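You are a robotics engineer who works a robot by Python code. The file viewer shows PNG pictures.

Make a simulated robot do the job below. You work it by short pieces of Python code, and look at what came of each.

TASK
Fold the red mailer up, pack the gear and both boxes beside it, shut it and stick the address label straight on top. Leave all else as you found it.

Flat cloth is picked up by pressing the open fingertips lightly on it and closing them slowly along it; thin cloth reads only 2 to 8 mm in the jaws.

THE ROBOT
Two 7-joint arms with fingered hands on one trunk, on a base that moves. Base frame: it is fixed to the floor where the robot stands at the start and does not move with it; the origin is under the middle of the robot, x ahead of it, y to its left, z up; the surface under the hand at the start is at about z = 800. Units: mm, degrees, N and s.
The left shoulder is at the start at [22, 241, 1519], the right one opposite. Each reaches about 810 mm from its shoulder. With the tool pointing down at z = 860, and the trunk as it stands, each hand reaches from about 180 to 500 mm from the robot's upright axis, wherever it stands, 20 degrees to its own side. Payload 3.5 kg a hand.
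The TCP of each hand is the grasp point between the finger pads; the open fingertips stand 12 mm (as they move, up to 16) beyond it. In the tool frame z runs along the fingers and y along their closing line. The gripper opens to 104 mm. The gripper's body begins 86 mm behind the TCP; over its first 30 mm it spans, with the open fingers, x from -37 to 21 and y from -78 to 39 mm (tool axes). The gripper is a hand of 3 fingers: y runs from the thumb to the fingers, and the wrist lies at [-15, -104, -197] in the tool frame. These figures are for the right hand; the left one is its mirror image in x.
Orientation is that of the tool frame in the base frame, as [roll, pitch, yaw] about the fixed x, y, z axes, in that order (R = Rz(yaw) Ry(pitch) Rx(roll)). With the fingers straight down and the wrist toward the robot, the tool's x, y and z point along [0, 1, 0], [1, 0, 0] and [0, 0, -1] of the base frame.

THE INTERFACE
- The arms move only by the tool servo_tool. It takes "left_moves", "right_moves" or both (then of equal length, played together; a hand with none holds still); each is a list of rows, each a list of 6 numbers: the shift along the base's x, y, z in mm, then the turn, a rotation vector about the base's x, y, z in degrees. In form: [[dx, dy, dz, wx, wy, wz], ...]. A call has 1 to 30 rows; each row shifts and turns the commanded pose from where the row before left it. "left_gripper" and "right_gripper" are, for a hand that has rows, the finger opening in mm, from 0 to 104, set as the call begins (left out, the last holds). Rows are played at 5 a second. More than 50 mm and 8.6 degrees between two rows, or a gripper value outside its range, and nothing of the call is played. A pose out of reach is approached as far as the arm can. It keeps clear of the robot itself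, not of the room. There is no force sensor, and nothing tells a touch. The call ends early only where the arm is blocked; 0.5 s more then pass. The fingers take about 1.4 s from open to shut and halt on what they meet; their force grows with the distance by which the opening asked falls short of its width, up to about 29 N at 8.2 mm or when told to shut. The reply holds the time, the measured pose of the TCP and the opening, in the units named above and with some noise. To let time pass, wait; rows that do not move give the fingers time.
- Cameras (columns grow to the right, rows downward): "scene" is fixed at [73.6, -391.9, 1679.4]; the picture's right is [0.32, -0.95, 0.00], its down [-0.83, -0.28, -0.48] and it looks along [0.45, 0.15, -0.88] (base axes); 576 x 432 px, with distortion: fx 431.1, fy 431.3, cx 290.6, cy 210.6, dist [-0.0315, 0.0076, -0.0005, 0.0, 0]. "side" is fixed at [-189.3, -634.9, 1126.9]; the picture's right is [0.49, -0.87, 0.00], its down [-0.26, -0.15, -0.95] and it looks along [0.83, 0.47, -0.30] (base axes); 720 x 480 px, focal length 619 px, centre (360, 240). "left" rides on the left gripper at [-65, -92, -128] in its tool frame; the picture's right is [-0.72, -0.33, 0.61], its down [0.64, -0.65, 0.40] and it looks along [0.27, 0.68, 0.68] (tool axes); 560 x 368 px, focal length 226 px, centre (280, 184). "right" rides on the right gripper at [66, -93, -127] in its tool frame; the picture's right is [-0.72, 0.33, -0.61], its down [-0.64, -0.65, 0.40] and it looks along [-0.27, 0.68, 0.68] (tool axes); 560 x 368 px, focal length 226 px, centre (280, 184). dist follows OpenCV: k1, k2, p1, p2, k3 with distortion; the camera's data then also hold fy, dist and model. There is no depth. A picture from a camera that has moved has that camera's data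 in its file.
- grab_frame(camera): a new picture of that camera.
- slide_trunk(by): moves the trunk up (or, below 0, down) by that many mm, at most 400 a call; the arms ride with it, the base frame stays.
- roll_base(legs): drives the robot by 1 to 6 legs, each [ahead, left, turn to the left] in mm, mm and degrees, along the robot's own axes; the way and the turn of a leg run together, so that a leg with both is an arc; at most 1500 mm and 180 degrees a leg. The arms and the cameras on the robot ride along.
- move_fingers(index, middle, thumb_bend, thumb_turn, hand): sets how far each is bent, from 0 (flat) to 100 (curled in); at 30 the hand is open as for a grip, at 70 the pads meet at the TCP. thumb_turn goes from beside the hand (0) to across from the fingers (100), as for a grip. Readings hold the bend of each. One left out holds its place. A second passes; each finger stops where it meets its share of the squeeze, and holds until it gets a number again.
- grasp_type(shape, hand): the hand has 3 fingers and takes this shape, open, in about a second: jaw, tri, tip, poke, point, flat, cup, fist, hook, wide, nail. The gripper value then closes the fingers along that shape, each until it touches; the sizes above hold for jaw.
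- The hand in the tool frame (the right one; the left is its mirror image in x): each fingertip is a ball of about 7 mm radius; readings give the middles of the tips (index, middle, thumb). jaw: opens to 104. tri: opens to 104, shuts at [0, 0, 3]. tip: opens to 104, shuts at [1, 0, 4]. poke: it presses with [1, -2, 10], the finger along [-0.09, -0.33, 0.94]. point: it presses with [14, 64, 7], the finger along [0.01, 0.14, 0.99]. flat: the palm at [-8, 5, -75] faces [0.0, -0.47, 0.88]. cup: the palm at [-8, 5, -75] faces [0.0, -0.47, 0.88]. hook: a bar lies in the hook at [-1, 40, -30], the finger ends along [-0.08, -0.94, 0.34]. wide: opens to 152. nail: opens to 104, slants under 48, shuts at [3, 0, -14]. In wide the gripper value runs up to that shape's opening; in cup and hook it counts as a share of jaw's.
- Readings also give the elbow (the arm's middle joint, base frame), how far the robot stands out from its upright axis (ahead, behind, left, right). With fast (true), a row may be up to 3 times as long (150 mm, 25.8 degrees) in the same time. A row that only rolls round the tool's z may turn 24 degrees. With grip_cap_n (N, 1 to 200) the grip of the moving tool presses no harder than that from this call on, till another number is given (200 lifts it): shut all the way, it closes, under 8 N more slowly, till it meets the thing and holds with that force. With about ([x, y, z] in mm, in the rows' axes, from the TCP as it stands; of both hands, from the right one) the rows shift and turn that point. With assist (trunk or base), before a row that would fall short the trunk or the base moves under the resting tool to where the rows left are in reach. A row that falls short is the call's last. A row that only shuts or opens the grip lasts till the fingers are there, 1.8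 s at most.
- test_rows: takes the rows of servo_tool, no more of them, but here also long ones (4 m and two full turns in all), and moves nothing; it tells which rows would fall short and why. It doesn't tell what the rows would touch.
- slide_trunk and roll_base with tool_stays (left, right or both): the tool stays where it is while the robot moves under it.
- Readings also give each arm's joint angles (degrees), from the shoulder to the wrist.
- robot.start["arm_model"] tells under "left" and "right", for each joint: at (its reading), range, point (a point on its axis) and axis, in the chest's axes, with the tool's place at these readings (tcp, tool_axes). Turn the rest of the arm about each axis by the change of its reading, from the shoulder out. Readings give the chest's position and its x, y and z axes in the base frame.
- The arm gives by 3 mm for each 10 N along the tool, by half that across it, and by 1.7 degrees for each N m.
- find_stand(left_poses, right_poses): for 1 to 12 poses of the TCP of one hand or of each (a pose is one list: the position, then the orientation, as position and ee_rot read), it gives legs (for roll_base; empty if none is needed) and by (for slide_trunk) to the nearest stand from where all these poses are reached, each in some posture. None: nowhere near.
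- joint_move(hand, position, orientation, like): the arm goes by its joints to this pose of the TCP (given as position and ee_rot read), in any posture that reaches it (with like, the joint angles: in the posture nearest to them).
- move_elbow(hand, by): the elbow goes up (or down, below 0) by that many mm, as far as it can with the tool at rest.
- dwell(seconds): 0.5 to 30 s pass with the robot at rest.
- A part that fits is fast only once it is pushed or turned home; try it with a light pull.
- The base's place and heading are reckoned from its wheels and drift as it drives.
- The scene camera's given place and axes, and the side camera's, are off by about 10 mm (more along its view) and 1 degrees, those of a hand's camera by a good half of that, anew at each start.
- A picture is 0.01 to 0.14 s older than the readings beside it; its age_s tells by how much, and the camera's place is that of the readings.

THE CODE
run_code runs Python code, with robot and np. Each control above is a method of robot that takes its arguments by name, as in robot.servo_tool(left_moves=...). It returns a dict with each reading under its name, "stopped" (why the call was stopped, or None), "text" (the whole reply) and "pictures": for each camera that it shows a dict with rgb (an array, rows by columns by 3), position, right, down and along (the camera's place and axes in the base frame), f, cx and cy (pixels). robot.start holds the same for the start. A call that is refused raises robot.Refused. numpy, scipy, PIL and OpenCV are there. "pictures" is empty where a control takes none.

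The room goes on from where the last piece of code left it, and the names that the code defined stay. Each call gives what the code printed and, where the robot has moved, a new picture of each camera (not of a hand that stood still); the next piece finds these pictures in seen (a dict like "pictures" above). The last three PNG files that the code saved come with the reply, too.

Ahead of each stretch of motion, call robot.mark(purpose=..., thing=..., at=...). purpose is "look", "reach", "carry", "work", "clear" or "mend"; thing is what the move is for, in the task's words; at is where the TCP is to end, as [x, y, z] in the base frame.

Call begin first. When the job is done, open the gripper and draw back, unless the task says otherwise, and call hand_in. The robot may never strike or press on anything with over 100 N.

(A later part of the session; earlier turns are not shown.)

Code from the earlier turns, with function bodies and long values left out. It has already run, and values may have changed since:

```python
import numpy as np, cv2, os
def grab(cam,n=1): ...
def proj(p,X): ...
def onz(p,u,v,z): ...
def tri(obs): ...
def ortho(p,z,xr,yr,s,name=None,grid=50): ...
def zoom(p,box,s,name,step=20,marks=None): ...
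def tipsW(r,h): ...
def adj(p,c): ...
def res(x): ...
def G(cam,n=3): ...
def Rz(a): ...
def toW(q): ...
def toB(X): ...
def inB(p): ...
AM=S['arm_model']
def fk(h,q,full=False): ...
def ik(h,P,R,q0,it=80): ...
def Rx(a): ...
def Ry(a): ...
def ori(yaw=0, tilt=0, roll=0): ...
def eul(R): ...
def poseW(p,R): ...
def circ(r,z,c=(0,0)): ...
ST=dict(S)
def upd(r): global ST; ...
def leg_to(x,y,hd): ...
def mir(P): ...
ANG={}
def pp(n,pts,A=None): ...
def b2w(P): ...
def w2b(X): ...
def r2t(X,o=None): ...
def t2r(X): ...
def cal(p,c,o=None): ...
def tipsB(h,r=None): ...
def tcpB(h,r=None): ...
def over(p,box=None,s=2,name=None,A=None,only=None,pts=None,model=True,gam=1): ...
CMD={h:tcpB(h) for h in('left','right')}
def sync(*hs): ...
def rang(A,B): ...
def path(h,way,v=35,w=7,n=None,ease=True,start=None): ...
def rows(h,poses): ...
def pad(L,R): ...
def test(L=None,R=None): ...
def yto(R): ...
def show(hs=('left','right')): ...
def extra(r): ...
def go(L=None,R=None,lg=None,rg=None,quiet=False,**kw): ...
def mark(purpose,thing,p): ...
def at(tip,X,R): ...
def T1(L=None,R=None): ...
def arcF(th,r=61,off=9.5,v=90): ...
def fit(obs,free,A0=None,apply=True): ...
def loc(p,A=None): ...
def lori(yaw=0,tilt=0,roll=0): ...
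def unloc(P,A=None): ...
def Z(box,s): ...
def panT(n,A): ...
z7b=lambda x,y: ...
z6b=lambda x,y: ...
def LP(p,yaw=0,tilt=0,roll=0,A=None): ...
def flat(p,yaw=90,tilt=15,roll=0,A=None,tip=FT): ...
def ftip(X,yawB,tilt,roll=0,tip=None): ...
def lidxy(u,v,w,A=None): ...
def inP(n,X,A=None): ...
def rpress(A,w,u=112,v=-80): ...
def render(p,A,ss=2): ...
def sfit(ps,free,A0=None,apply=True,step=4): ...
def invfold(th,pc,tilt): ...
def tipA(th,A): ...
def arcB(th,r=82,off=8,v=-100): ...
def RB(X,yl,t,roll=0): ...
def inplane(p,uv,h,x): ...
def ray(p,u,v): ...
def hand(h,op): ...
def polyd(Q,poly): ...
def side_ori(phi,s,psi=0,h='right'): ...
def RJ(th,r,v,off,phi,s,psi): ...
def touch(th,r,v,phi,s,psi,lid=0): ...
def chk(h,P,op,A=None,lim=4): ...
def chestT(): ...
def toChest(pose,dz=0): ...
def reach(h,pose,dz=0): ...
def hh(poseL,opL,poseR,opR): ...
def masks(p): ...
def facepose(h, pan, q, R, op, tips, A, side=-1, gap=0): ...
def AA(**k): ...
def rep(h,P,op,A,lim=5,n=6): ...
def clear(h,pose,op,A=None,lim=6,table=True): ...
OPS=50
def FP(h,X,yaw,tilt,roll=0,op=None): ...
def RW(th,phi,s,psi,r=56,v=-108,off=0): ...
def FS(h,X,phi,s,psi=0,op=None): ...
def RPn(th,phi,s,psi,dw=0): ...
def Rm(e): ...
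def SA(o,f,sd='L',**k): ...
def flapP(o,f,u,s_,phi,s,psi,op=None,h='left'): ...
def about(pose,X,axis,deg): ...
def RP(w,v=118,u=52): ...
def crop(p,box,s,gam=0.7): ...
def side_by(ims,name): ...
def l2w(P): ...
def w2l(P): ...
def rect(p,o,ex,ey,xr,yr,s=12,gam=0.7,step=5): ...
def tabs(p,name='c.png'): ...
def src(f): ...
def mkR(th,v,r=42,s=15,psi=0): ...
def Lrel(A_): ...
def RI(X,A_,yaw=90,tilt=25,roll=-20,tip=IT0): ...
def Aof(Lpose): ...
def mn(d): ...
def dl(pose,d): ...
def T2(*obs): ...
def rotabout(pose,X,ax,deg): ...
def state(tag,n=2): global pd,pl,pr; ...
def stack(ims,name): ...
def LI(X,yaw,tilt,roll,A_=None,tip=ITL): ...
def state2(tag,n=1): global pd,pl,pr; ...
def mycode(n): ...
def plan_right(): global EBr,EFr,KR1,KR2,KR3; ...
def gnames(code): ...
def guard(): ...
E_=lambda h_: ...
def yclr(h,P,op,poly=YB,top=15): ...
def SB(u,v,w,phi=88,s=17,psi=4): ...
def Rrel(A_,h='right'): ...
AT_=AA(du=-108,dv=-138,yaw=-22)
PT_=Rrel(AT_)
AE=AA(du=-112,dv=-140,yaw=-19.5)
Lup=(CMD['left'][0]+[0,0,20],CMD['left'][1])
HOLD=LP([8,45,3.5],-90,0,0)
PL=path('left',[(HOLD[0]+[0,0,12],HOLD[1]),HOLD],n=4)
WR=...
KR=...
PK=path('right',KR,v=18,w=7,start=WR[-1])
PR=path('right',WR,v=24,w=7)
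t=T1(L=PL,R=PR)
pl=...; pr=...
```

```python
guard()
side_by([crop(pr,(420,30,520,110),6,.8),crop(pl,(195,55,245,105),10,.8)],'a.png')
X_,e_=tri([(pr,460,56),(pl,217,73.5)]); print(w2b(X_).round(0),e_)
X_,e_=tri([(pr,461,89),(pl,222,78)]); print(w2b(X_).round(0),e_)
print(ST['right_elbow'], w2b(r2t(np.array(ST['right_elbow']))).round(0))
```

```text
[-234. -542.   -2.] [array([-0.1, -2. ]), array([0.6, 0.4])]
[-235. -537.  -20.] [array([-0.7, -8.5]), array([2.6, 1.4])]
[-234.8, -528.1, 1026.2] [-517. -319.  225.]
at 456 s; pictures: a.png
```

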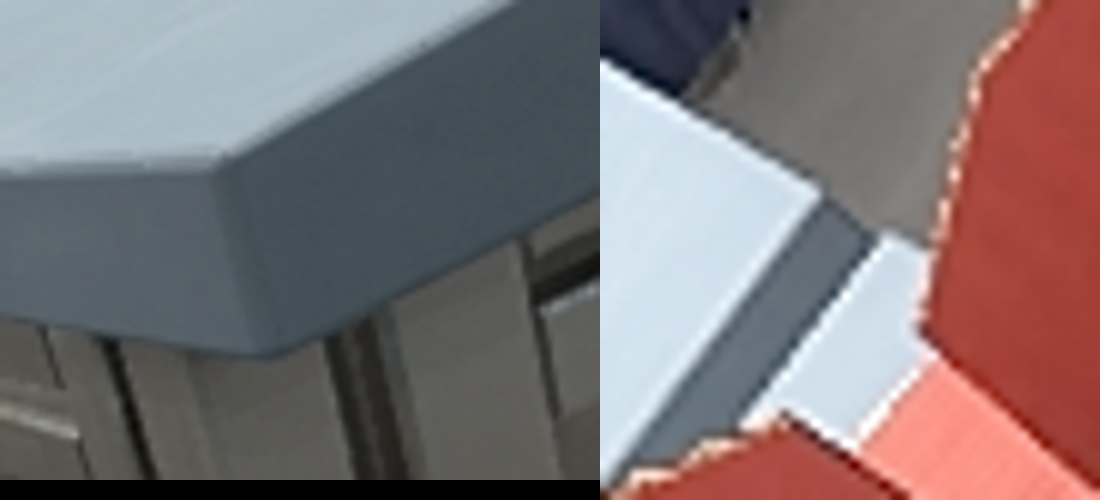

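```python
KR=[FS('right',[-35,-260,-17],97,13,-9),flapP(15,24,-35,47,108,13,-7,h='right'),flapP(33,54,-35,46,135,18,-4,h='right'),flapP(48,88,-32,45,165,26,-1,h='right'),
    FS('right',[6,-162,115],178,29,0),FS('right',[22,-130,116],180,30,0),FS('right',[28,-108,113],180,30,0)]
PK=path('right',KR,v=17,w=7); t=T1(R=PK); print(len(PK),t)
print([hh(tcpB('left'),90,p,OPS)[1] for p in PK[-3:]])
if 'every row' in t:
    mark('work','red mailer: raise the right side wall',PK[-1][0]); go(R=PK); show(['left'])
    ANG.update(oR=88,sR=18,iR=18)
    ps=G('scene',2); pd=G('side',2); pr=G('right',2); pl=G('left',2)
    sfit([ps,pd,pl],['du','dv','yaw','oR','iR'],step=3)
    over(ps,(280,280,520,432),4,'a.png',gam=.8); over(pl,(80,0,420,260),3,'b.png',gam=.7); over(pr,None,1.9,'c.png',gam=.7)
    print(unloc(tipsB('right')).round(1))
```

```text
21 every row is in reach
[117.6, 107.9, 98.4]
right tcp [-134.5  -263.88   88.6 ] ytr [68.93 60.3  -0.61] err [-1.31 -0.67  1.43] 0.45 open 50.1 q [-11.4, 17.6, 23.5, 79.2, 118.7, -96.6, -107.0]
   tips [[-133.6, -244.2, 114.6], [-117.1, -250.7, 113.7], [-139.3, -277.3, 58.5]] tool [[6.3, 31.9, 3.3], [-11.5, 31.0, 3.8], [-0.3, -33.2, 2.5]] [51.0, 52.0, 50.0, 100.0]
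chest [-401.11   -8.72  486.6 ] pitch 4.0 t 460.3
left tcp [-83.01 -99.79  12.7 ] ytr [-111.61    1.1     0.3 ] err [ 2.66 -4.1   9.2 ] 1.16 open 89.9 q [48.2, 4.9, -77.8, 70.6, -102.9, 57.6, 120.2]
   tips [[-107.0, -146.7, 10.0], [-92.0, -152.4, 9.7], [-63.3, -50.4, 8.5]] tool [[-5.1, 52.4, 3.7], [11.0, 52.1, 4.1], [0.1, -53.2, 3.2]] [35.0, 35.0, 36.0, 98.0]
chest [-401.11   -8.72  486.6 ] pitch 4.0 t 460.3
{'du': -108.6, 'dv': -134.1, 'yaw': -22.2, 'oR': 91.8, 'iR': 16.1} cost 1798 -> 1114
[[  18.4 -111.4  114.6]
 [  36.2 -111.2  113.7]
 [  25.7 -144.3   58.5]]
at 460 s; pictures: scene, right, side, a.png, b.png, c.png
```

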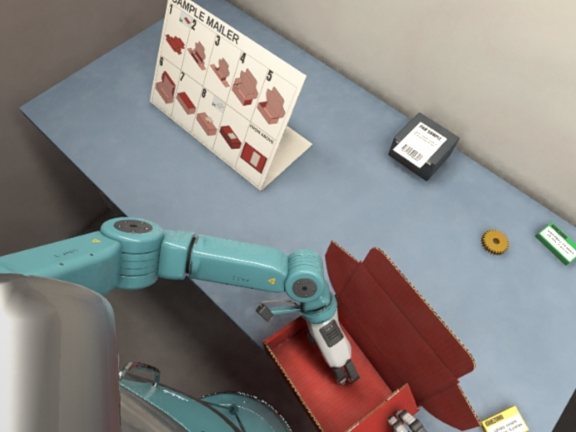

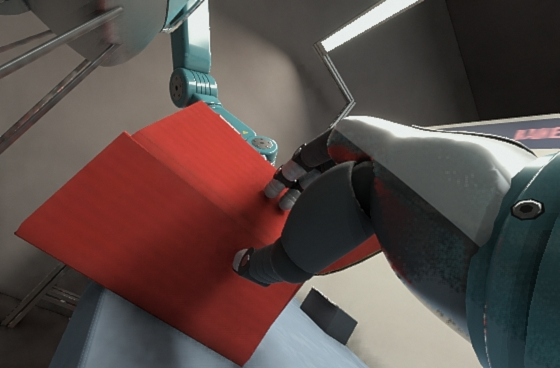

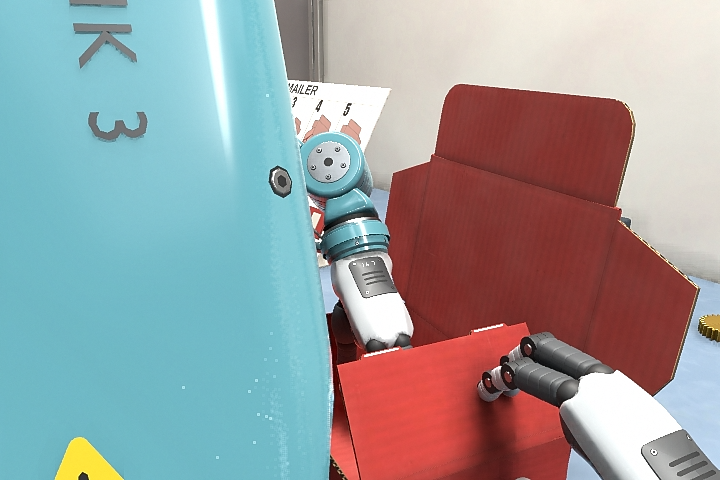

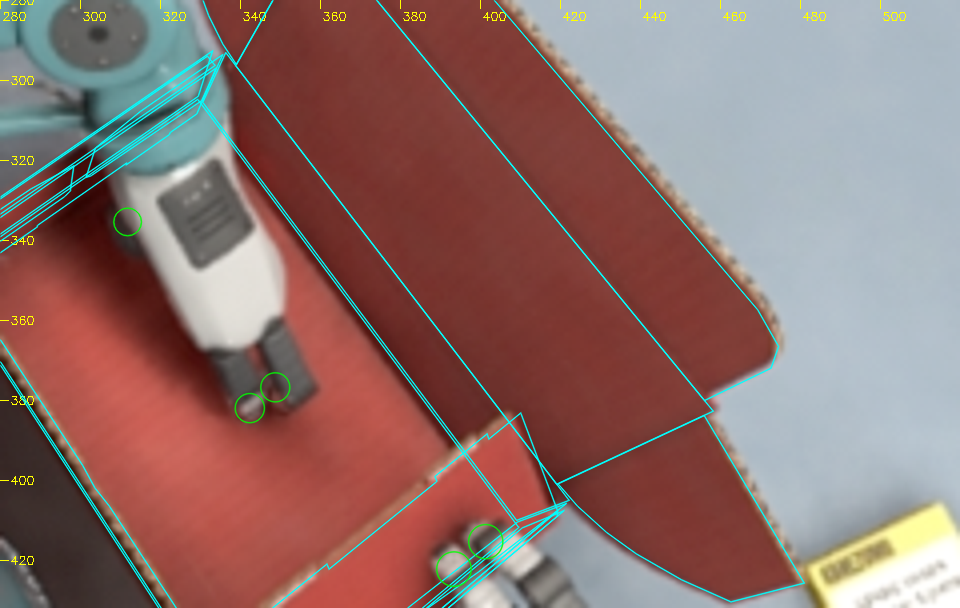

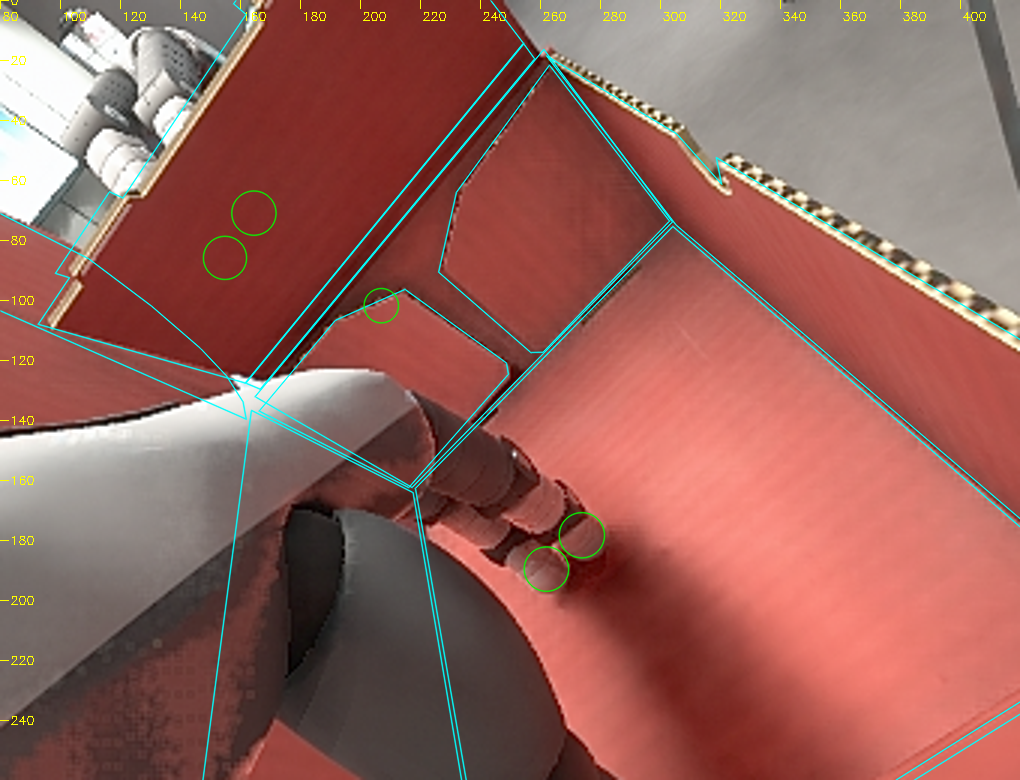

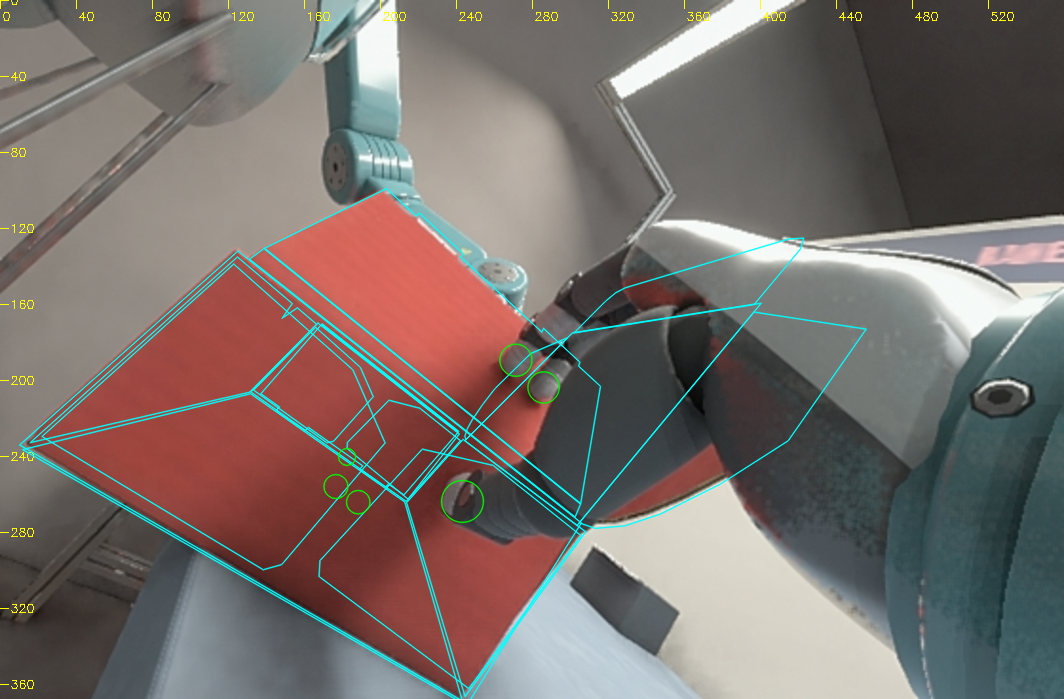

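```python
guard()
ANG.update(du=-109.3,dv=-135,yaw=-22)
KR=[FP('right',[25,-85,109],91,43),FP('right',[22,-73,88],92,23,-2),FP('right',[19,-70.5,68],93,14,-5),FP('right',[15,-69.5,48],95,2,-8)]
for P,(o,f) in zip(KR,[(92,150),(91,180),(91,200),(91,218)]): rep('right',P,OPS,SA(o,f,'R'),lim=12)
PK=path('right',KR,v=9.5,w=6); t=T1(R=PK); print(len(PK),t)
print([hh(tcpB('left'),90,p,OPS) for p in PK[-3:]])
# left hand against the swinging inner panel
print([mn(clear('left',tcpB('left'),90,SA(91,f,'R'),lim=60,table=False)) if False else {k:v for k,v in clear('left',tcpB('left'),90,SA(91,f,'R'),lim=40,table=False).items() if 'iR' in k} for f in (160,180,200)])
if 'every row' in t:
    mark('work','red mailer: roll the right inner wall over',PK[-1][0]); go(R=PK); show(['left'])
    ANG.update(oR=91,sR=55,iR=72)
    ps=G('scene',2); pd=G('side',2); pr=G('right',2); pl=G('left',2)
    over(ps,(280,280,520,432),4,'a.png',gam=.8); over(pl,(80,0,420,260),3,'b.png',gam=.7); over(pr,None,1.9,'c.png',gam=.7)
    print(unloc(tipsB('right')).round(1))
```

```text
[  23. -111.   90.] reach 423 {'mT-iR': -3.5, 'iT-iR': -3.3, 'tT-oR': 0.6, 'm-iR': 3.1, 'i-iR': 3.2, 'tT-eBR': 4.0} 
   [  20. -104.   79.] reach 366 {'iT-iR': -2.4, 'mT-iR': -1.8, 'tT-oR': -0.6, 't-oR': 2.5, 'tT-eBR': 4.0, 'i-iR': 4.3} 
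   [  18. -103.   64.] reach 347 {'iT-iR': -4.3, 'mT-iR': -2.7, 'tT-oR': -0.2, 't-oR': 2.1, 'i-iR': 2.2, 'm-iR': 3.7} 
   [  15. -102.   50.] reach 326 {'iT-iR': -4.1, 'mT-iR': -1.4, 'tT-oR': 0.4, 't-oR': 1.5, 'i-iR': 2.1, 'm-iR': 4.8} 
12 every row is in reach
[('m/m', 39.8), ('m/m', 36.4), ('m/m', 34.4)]
[{}, {'m-iR': 31.9, 'i-iR': 34.5}, {'m-iR': 25.8, 'i-iR': 28.6}]
right tcp [-134.56 -233.39   51.4 ] ytr [73.15  2.48 -8.01] err [-0.88  1.48  1.14] 0.5 open 50.1 q [-18.6, 25.6, 3.9, 123.8, 57.0, -74.5, -65.8]
   tips [[-130.7, -201.8, 48.5], [-115.0, -206.3, 50.3], [-143.8, -264.5, 45.6]] tool [[6.0, 31.2, 3.5], [-10.4, 31.5, 3.9], [0.4, -32.7, 4.4]] [51.0, 51.0, 54.0, 100.0]
chest [-400.84   -8.56  486.6 ] pitch 4.0 t 463.2
left tcp [-83.08 -99.91  12.6 ] ytr [-111.71    1.      0.3 ] err [ 2.58 -4.22  9.1 ] 1.05 open 89.2 q [48.2, 4.8, -77.9, 70.5, -102.9, 57.6, 120.1]
   tips [[-107.2, -146.8, 9.8], [-92.1, -152.5, 9.5], [-63.3, -50.6, 8.5]] tool [[-5.1, 52.4, 3.7], [11.0, 52.1, 4.1], [0.1, -53.2, 3.2]] [35.0, 35.0, 37.0, 98.0]
chest [-400.84   -8.56  486.6 ] pitch 4.0 t 463.2
[[   5.2  -70.    48.5]
 [  21.4  -68.3   50.3]
 [  16.6 -133.    45.6]]
at 463 s; pictures: scene, right, side, a.png, b.png, c.png
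```

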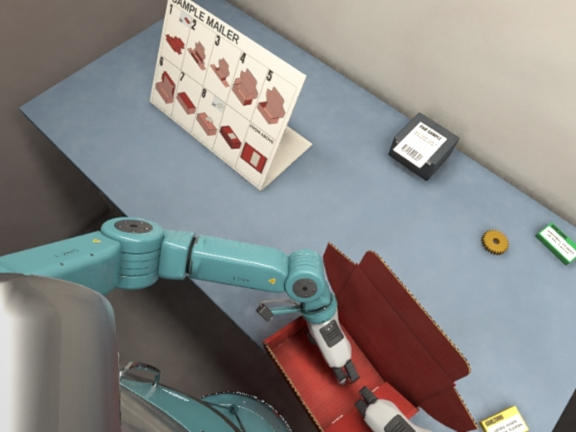

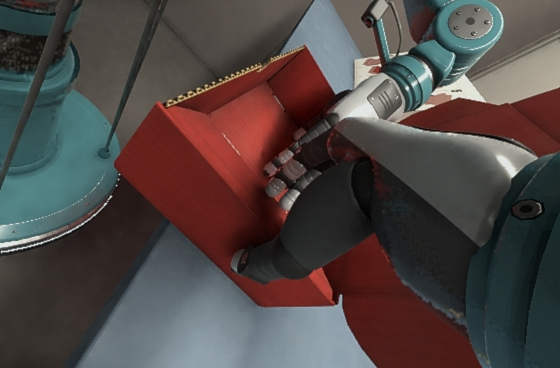

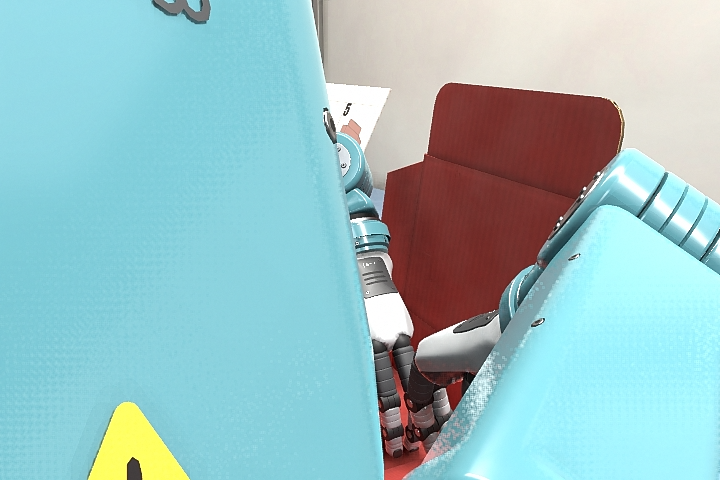

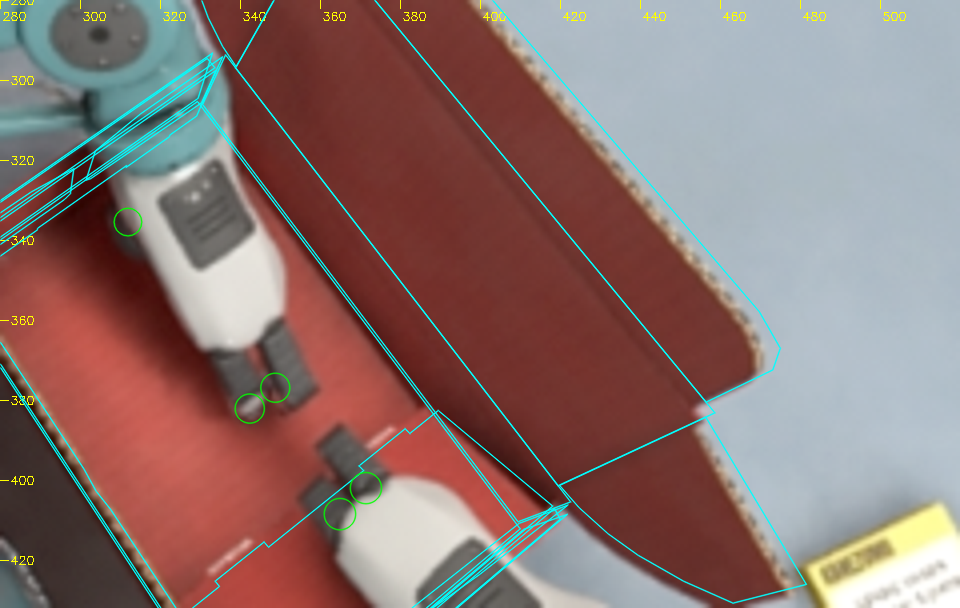

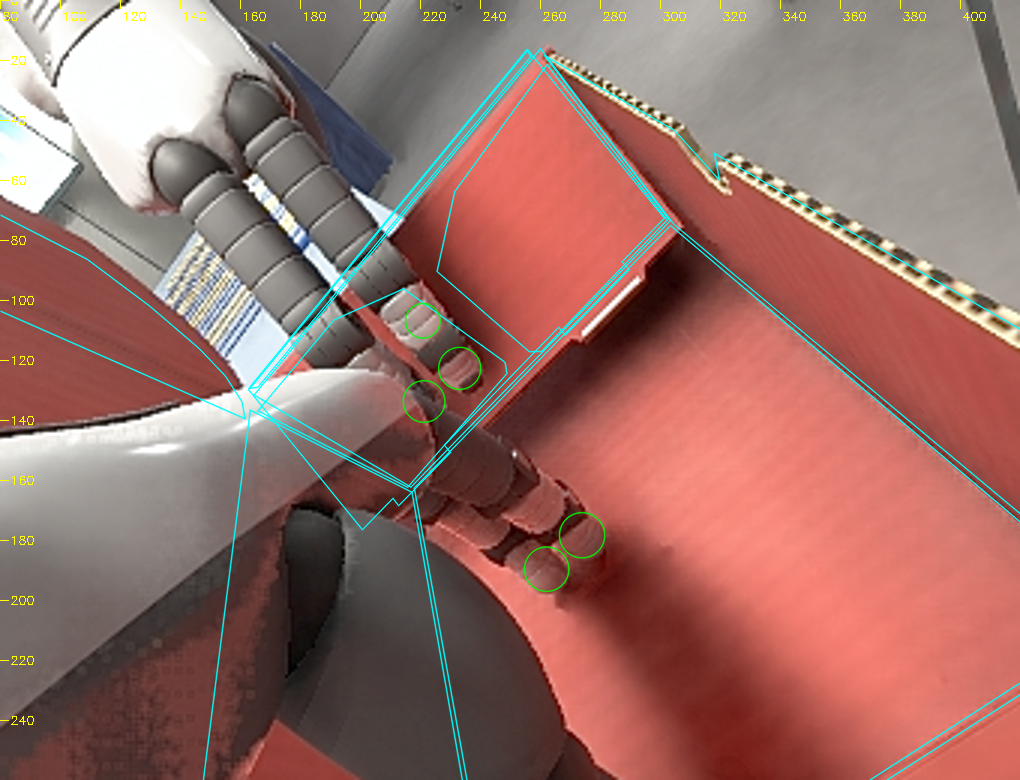

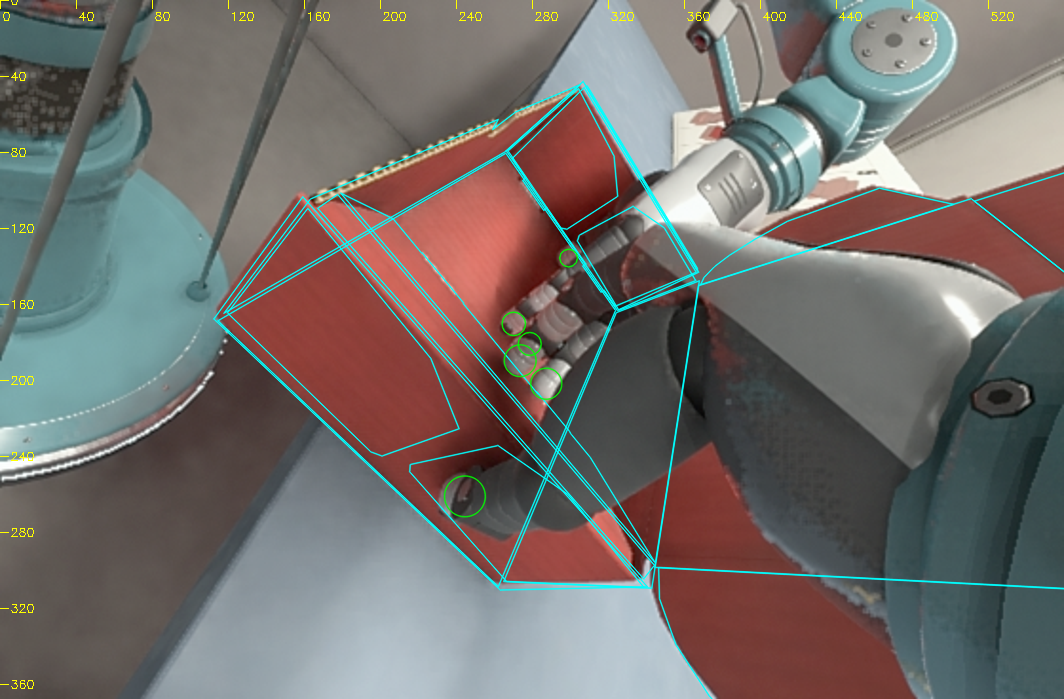

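```python
guard()
ANG.update(B=88.5)
def SQ(A_,v=-121.5,w=28,u=10,yaw=100,tilt=-16,roll=-18): return LP([u,v,w],yaw,tilt,roll,A=A_)
for du,dv,yaw in [(-70,-135,-9),(-60,-90,-4),(-50,-50,0),(-40,-20,5),(-55,-50,-8)]:
    A_=AA(du=du,dv=dv,yaw=yaw,oR=91,sR=60,iR=119)
    ov=[round((-146.5+.167*b_[1]-b_[0])/1.014) for b_ in (loc([-81,-127,0],A_),loc([-81,127,0],A_))]
    Ps=SQ(A_); Lp_=LI([-66,-115.5,86],-102,25,22,A_)
    Lm=LP([-20,10,125],-95,10,10,A=A_)
    print((du,dv,yaw),'overhang',ov,'reach',round(reach('right',Ps)),round(reach('left',Lp_)),hh(Lp_,10,Ps,8),T1(R=[SQ(ANG),Ps]),'|',T1(L=[(CMD['left'][0]+[0,0,60],CMD['left'][1]),Lm,Lp_],R=[SQ(ANG),Ps,Ps]))
print(clear('right',Ps,8,A_,lim=12))
print(robot.find_stand.__doc__)
```

```text
(-70, -135, -9) overhang [-18, -16] reach 357 458 ('m/palm', 3.9) every row is in reach | every row is in reach
(-60, -90, -4) overhang [-32, -7] reach 371 438 ('m/palm', 3.9) every row is in reach | every row is in reach
(-50, -50, 0) overhang [-44, -3] reach 388 422 ('m/palm', 3.9) every row is in reach | every row is in reach
(-40, -20, 5) overhang [-62, 2] reach 411 414 ('m/palm', 3.9) every row is in reach | every row is in reach
(-55, -50, -8) overhang [-21, -14] reach 366 422 ('m/palm', 3.9) every row is in reach | every row is in reach
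{'iT-iR': -1.9, 'tT-oR': -1.0, 'iT-eBR': -0.6, 't-oR': 0.5, 'i-iR': 1.7, 'mT-iR': 2.4, 'i-eBR': 3.5, 'mT-eBR': 4.1, 'tT-eBR': 4.4, 'iT-eFR': 5.0, 'iT-oR': 5.2, 't-eBR': 5.9, 'm-iR': 5.9, 'tT-iR': 5.9, 'i-eFR': 6.7, 't-sR': 6.8, 't-iR': 7.3, 'm-eBR': 7.6, 'i-oR': 8.6, 't-eFR': 9.0, 'mT-oR': 9.3, 'iT-base': 11.0}
None
at 463 s; pictures: scene, side
```

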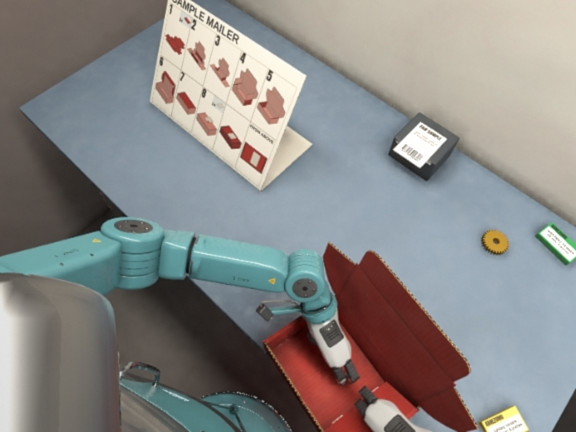

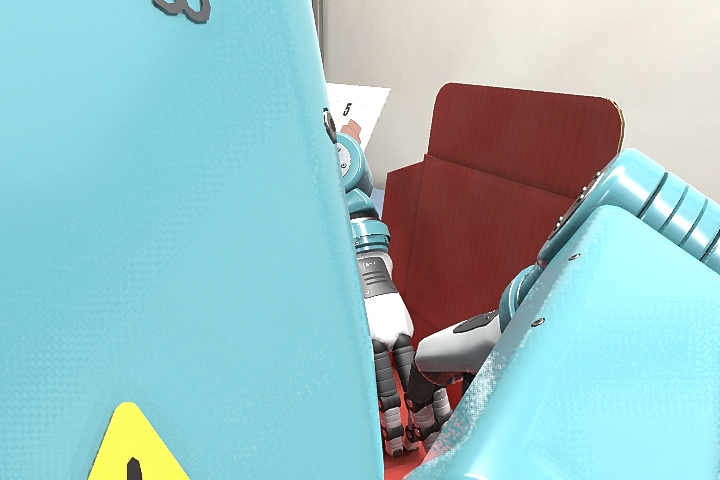

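```python
for f_ in (poseW,eul,toChest,chestT,leg_to,r2t,t2r,rows,upd,extra,ori,toW): print(src(f_))
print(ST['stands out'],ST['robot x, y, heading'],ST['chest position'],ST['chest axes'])
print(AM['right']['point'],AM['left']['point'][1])
```

```text
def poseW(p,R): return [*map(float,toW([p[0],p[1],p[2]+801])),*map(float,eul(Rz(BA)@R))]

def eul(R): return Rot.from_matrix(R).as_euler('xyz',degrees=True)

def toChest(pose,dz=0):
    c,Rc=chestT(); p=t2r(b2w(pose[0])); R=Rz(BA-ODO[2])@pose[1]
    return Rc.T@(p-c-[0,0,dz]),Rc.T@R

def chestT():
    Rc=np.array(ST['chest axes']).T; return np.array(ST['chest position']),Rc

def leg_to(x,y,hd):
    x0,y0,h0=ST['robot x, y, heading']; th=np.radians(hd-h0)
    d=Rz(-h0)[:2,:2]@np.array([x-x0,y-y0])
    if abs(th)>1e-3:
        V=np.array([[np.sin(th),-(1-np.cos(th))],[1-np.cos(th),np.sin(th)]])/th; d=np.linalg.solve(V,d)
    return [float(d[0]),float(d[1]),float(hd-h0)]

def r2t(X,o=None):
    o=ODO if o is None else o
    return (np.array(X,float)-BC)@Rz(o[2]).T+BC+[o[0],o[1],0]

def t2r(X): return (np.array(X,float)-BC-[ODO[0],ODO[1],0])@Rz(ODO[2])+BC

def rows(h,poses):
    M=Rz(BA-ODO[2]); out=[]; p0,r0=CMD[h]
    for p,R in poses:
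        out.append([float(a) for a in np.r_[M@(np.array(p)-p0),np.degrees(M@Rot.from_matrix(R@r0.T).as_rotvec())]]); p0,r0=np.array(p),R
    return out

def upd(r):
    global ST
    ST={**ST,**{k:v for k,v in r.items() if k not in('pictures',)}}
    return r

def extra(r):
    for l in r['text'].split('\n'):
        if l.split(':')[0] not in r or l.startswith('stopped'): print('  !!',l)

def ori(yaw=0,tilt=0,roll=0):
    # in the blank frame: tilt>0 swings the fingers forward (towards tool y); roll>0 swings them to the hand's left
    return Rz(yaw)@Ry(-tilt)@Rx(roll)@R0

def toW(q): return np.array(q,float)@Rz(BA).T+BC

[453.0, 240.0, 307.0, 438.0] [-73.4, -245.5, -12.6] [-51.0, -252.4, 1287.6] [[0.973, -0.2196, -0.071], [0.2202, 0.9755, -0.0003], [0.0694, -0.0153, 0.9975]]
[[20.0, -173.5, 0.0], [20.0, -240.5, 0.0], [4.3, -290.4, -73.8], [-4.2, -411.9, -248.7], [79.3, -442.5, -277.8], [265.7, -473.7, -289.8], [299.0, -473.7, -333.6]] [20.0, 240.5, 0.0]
at 463 s; pictures: none, as the robot has not moved
```

```python
guard()
def Pz(p,yaw,tilt=0,roll=0): return (np.array(p,float),ori(yaw,tilt,roll))
gear=Pz([343,-291,10],0,20); green=Pz([423,-416,10],-21,22); yel=Pz([-10,-440,10],-36+0,0)
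lab=Pz([400,-28,73],-10,70)
for nm,rp,lp in [('gear',[gear],None),('green',[green],None),('all',[gear,green,yel,Pz([-60,-90,20],90,0)],None),('labR',[lab],None),('labL',None,[lab])]:
    kw={}
    if rp: kw['right_poses']=[poseW(*p) for p in rp]
    if lp: kw['left_poses']=[poseW(*p) for p in lp]
    r_=robot.find_stand(**kw); print(nm,r_['text'][:300].replace('\n',' | '))
print(reach('right',gear),reach('right',green),reach('left',lab),reach('right',lab))
print(w2b([-73.4,-245.5,801]))
```

```text
gear legs: [] | by: -300.0
green legs: [[150.0, 0.0, 0.0], [0.0, 0.0, 30.0]] | by: -100.0
all legs: [[150.0, 0.0, 0.0]] | by: -100.0
labR legs: [[75.0, 75.0, 0.0], [0.0, 0.0, 15.0]] | by: -200.0
labL legs: [[0.0, -75.0, 0.0], [0.0, 0.0, -30.0]] | by: -200.0
647.5398581144758 728.582331683381 749.2748109622213 753.6743537245892
[-424.22   -6.95    0.  ]
at 463 s; pictures: scene, side
```

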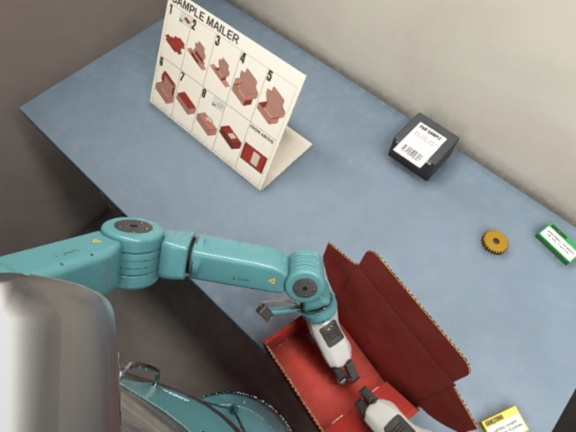

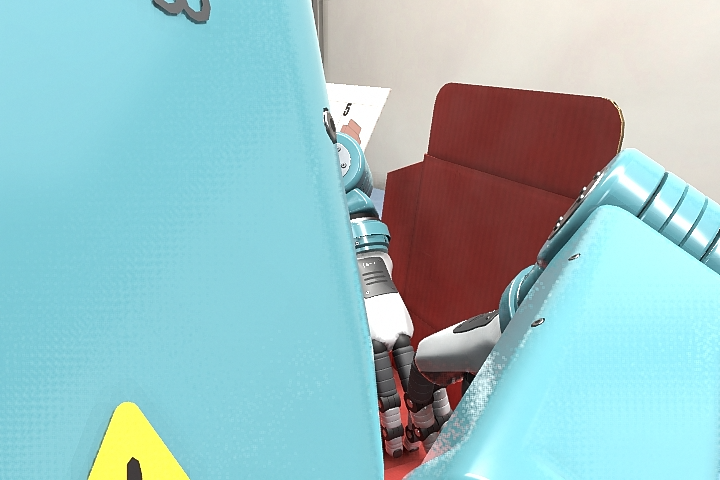

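```python
guard()
PQ=path('right',[LP([12,-113,39],97,-6,-13),SQ(ANG)],n=7)
t=T1(R=PQ); print(t,[hh(tcpB('left'),90,p,20)[1] for p in PQ])
if 'every row' in t:
    mark('work','red mailer: press the right inner wall out against the ears',PQ[-1][0]); go(R=PQ+[PQ[-1]],rg=0,grip_cap_n=14); show(['left'])
    ANG.update(oR=91,sR=55,iR=124,eBR=90,eFR=90)
    ps=G('scene',2); pd=G('side',2); pr=G('right',3); pl=G('left',3)
    sfit([ps,pd],['du','dv','yaw','B'],step=2,apply=False)
    over(pl,(160,0,360,170),5,'b.png',gam=.7,model=False); over(pr,None,1.9,'c.png',gam=.7)
    print(unloc(tipsB('right')).round(1))
```

```text
every row is in reach [47.7, 48.4, 48.5, 48.3, 48.3, 47.9, 47.4]
right tcp [-144.32 -247.39   32.7 ] ytr [ 78.12 -15.51 -18.39] err [1.22 4.01 4.7 ] 0.66 open 33.4 q [-20.6, 25.7, -6.1, 129.5, 31.5, -74.7, -65.8]
   tips [[-143.4, -224.6, 21.8], [-129.2, -228.8, 27.4], [-148.1, -265.9, 35.4]] tool [[5.0, 24.6, 3.1], [-10.6, 21.9, 2.9], [0.7, -18.9, 2.3]] [57.0, 59.0, 59.0, 100.0]
chest [-400.8    -7.83  486.3 ] pitch 4.0 t 465.2
left tcp [-83.27 -99.96  12.6 ] ytr [-111.71    1.      0.3 ] err [ 2.39 -4.27  9.1 ] 1.05 open 90.2 q [48.2, 4.8, -77.9, 70.6, -103.0, 57.6, 120.3]
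   tips [[-107.4, -146.8, 9.8], [-92.3, -152.5, 9.5], [-63.5, -50.6, 8.5]] tool [[-5.1, 52.4, 3.7], [11.0, 52.1, 4.1], [0.1, -53.2, 3.2]] [35.0, 35.0, 36.0, 98.0]
chest [-400.8    -7.83  486.3 ] pitch 4.0 t 465.2
{'du': -111.3, 'dv': -133.6, 'yaw': -22.2, 'B': 87.0} cost 1554 -> 386
[[   2.   -95.8   21.8]
 [  16.7  -94.5   27.4]
 [  13.  -135.9   35.4]]
at 469 s; pictures: scene, right, side, b.png, c.png
```

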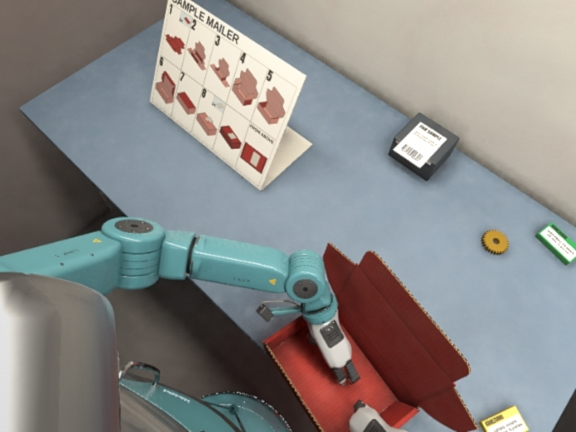

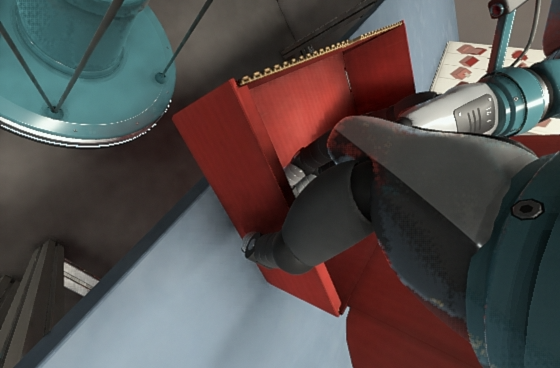

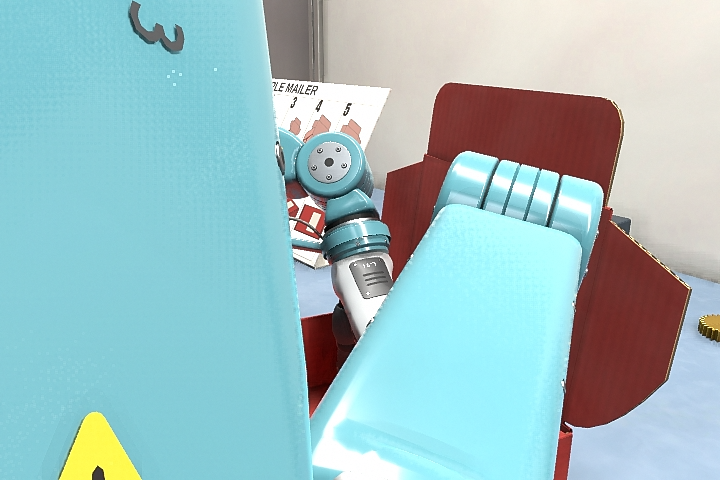

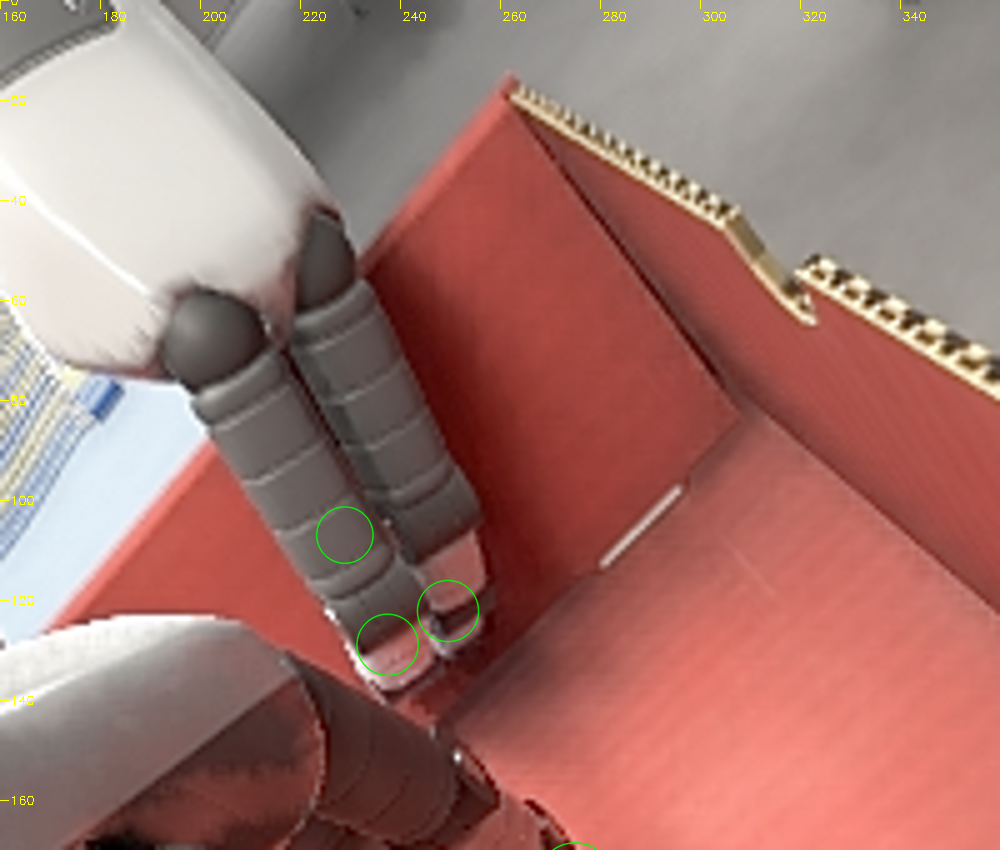

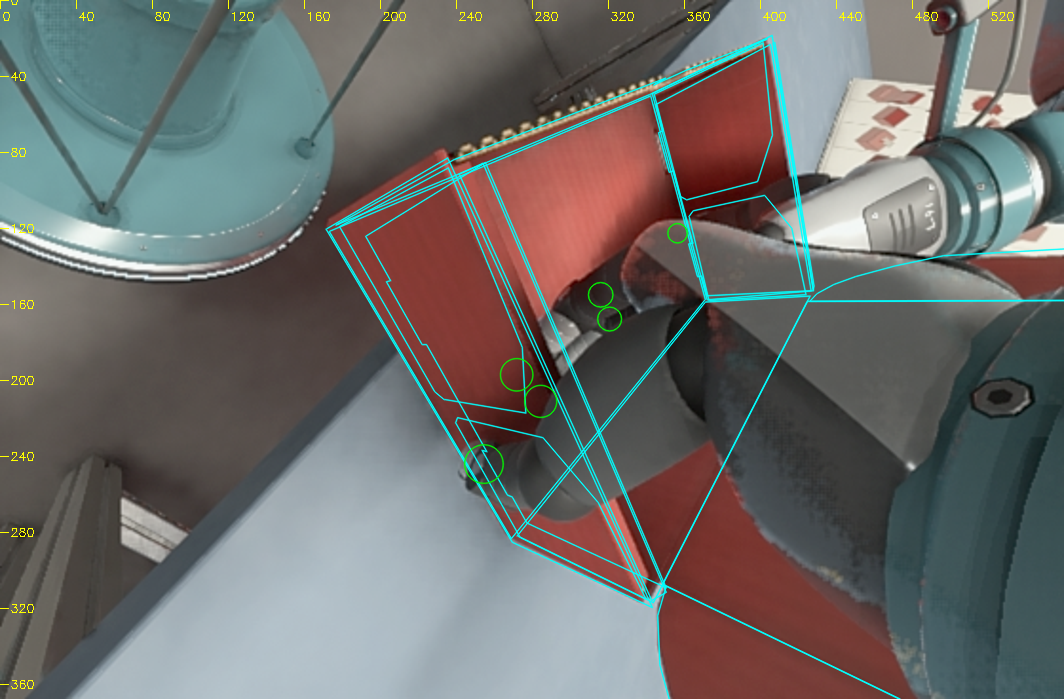

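```python
guard()
pl_a=pl
c_=CMD['right']
PQ=[dl(c_,[0,0,2]),dl(c_,[0,0,3.5]),dl(c_,[0,0,4]),dl(c_,[0,0,4]),dl(c_,[0,0,4])]
mark('work','red mailer: press the right inner wall out against the ears',PQ[-1][0]); r=go(R=PQ,grip_cap_n=200)
print(r['text'][:200])
pr=G('right',3); pl=G('left',3)
side_by([crop(pl_a,(220,0,340,150),4,.7),crop(pl,(220,0,340,150),4,.7)],'b.png'); over(pr,(150,50,380,340),3.4,'c.png',gam=.7,model=False)
print(unloc(tipsB('right')).round(1))
```

```text
right tcp [-144.84 -249.57   33.8 ] ytr [ 78.09 -15.6  -18.4 ] err [0.71 1.83 1.8 ] 0.59 open 33.5 q [-20.8, 26.0, -5.8, 129.8, 31.7, -75.0, -65.6]
   tips [[-143.4, -226.1, 21.4], [-129.7, -231.0, 28.5], [-148.7, -268.0, 36.6]] tool [[5.0, 25.7, 4.3], [-10.6, 21.9, 2.9], [0.7, -18.9, 2.3]] [56.0, 59.0, 59.0, 100.0]
chest [-400.66   -8.    486.3 ] pitch 4.0 t 470.4
clock: 470.4
left_position: [237.3, -414.0, 813.6]
left_ee_rot: [179.0, -0.3, -34.8]
left_opening: 91.8
left_shape: jaw
left_bend: [35.0, 35.0, 34.0, 98.0]
left_fingertips: [[-5.1, 52.4, 3.7], [11.0, 
[[   2.6  -97.3   21.4]
 [  17.   -96.7   28.5]
 [  13.3 -138.1   36.6]]
at 473 s; pictures: scene, side, b.png, c.png
```

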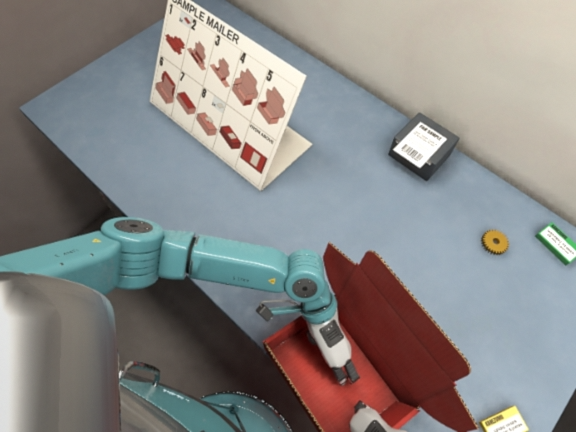

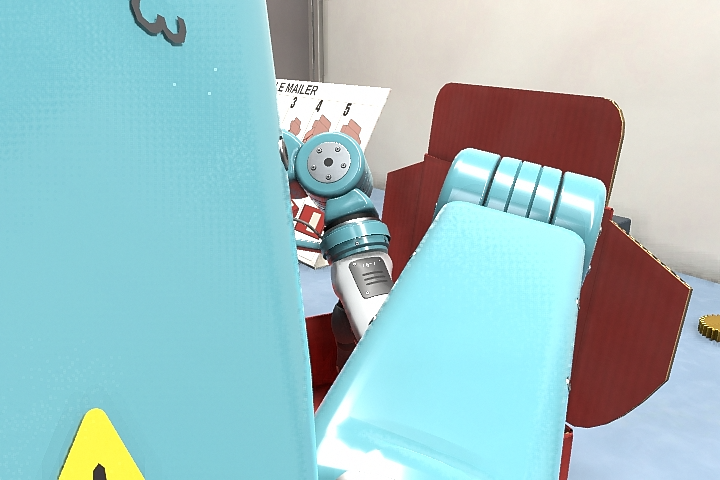

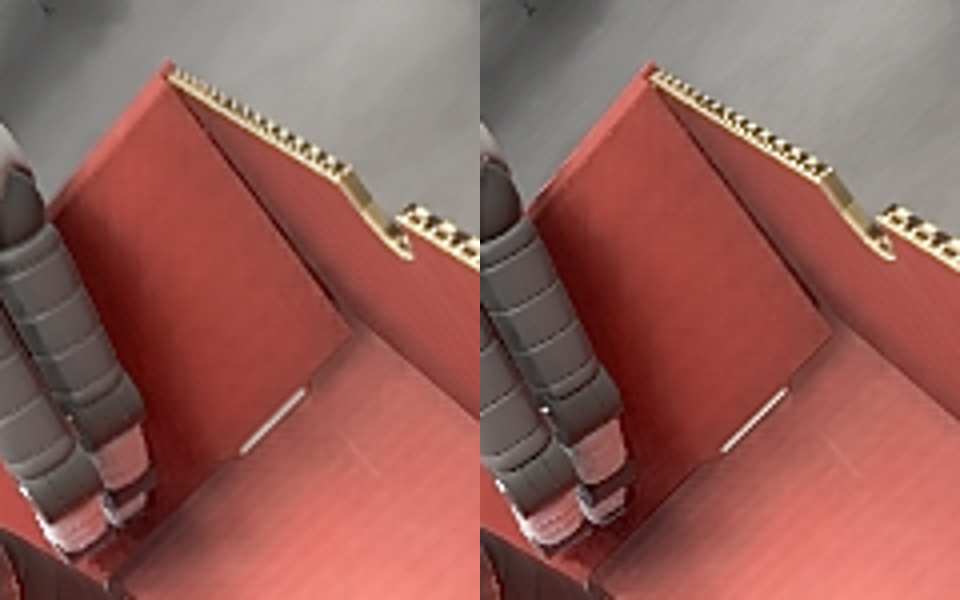

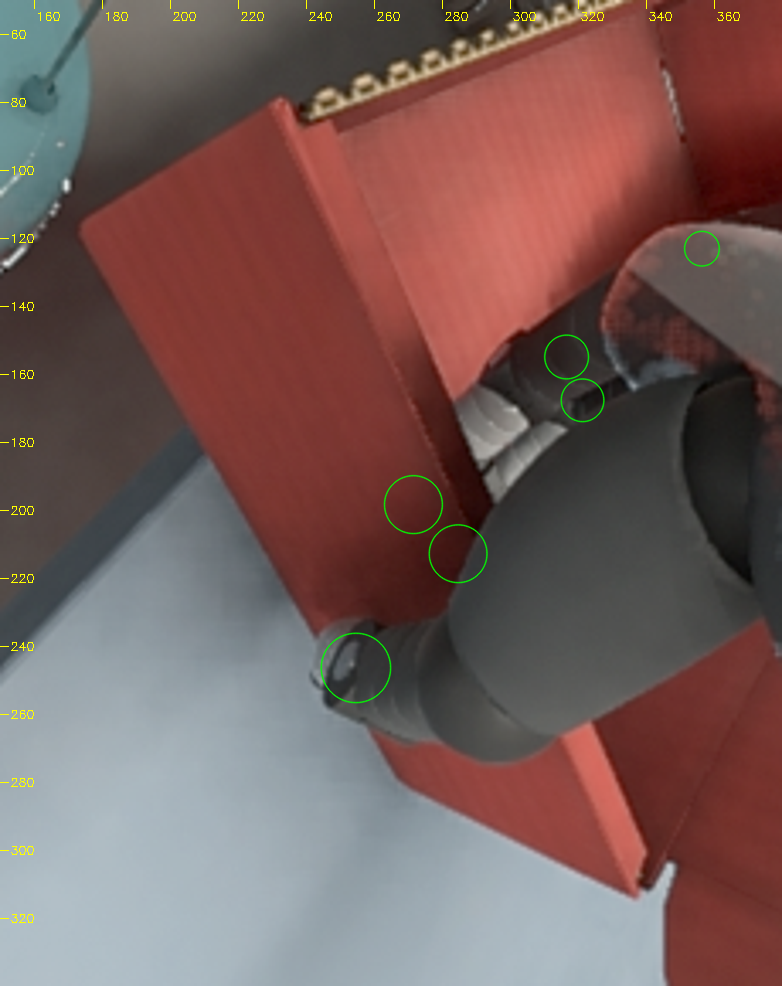

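```python
guard()
pl_a=pl
c_=CMD['right']
PQ=[dl(c_,[0,1,0]),dl(c_,[0,1,0]),dl(c_,[0,0.5,-.5]),dl(c_,[0,0,-1]),dl(c_,[0,0,-1])]
r=go(R=PQ,rg=0,grip_cap_n=200)
pr=G('right',3); pl=G('left',3)
side_by([crop(pl_a,(220,0,340,150),4,.7),crop(pl,(220,0,340,150),4,.7)],'b.png'); over(pr,(150,50,380,340),3.4,'c.png',gam=.7,model=False)
print(unloc(tipsB('right')).round(1))
```

```text
right tcp [-145.11 -247.99   34.  ] ytr [ 78.09 -15.6  -18.4 ] err [0.44 3.41 3.  ] 0.59 open 33.3 q [-20.9, 26.0, -5.8, 129.8, 31.6, -74.8, -65.6]
   tips [[-144.8, -225.7, 21.7], [-130.0, -229.5, 28.7], [-148.9, -266.4, 36.8]] tool [[6.0, 24.4, 4.3], [-10.6, 21.9, 2.9], [0.7, -18.9, 2.3]] [56.0, 59.0, 59.0, 100.0]
chest [-400.66   -8.    486.3 ] pitch 4.0 t 476.1
[[   1.   -97.4   21.7]
 [  16.2  -95.3   28.7]
 [  12.5 -136.7   36.8]]
at 478 s; pictures: scene, side, b.png, c.png
```

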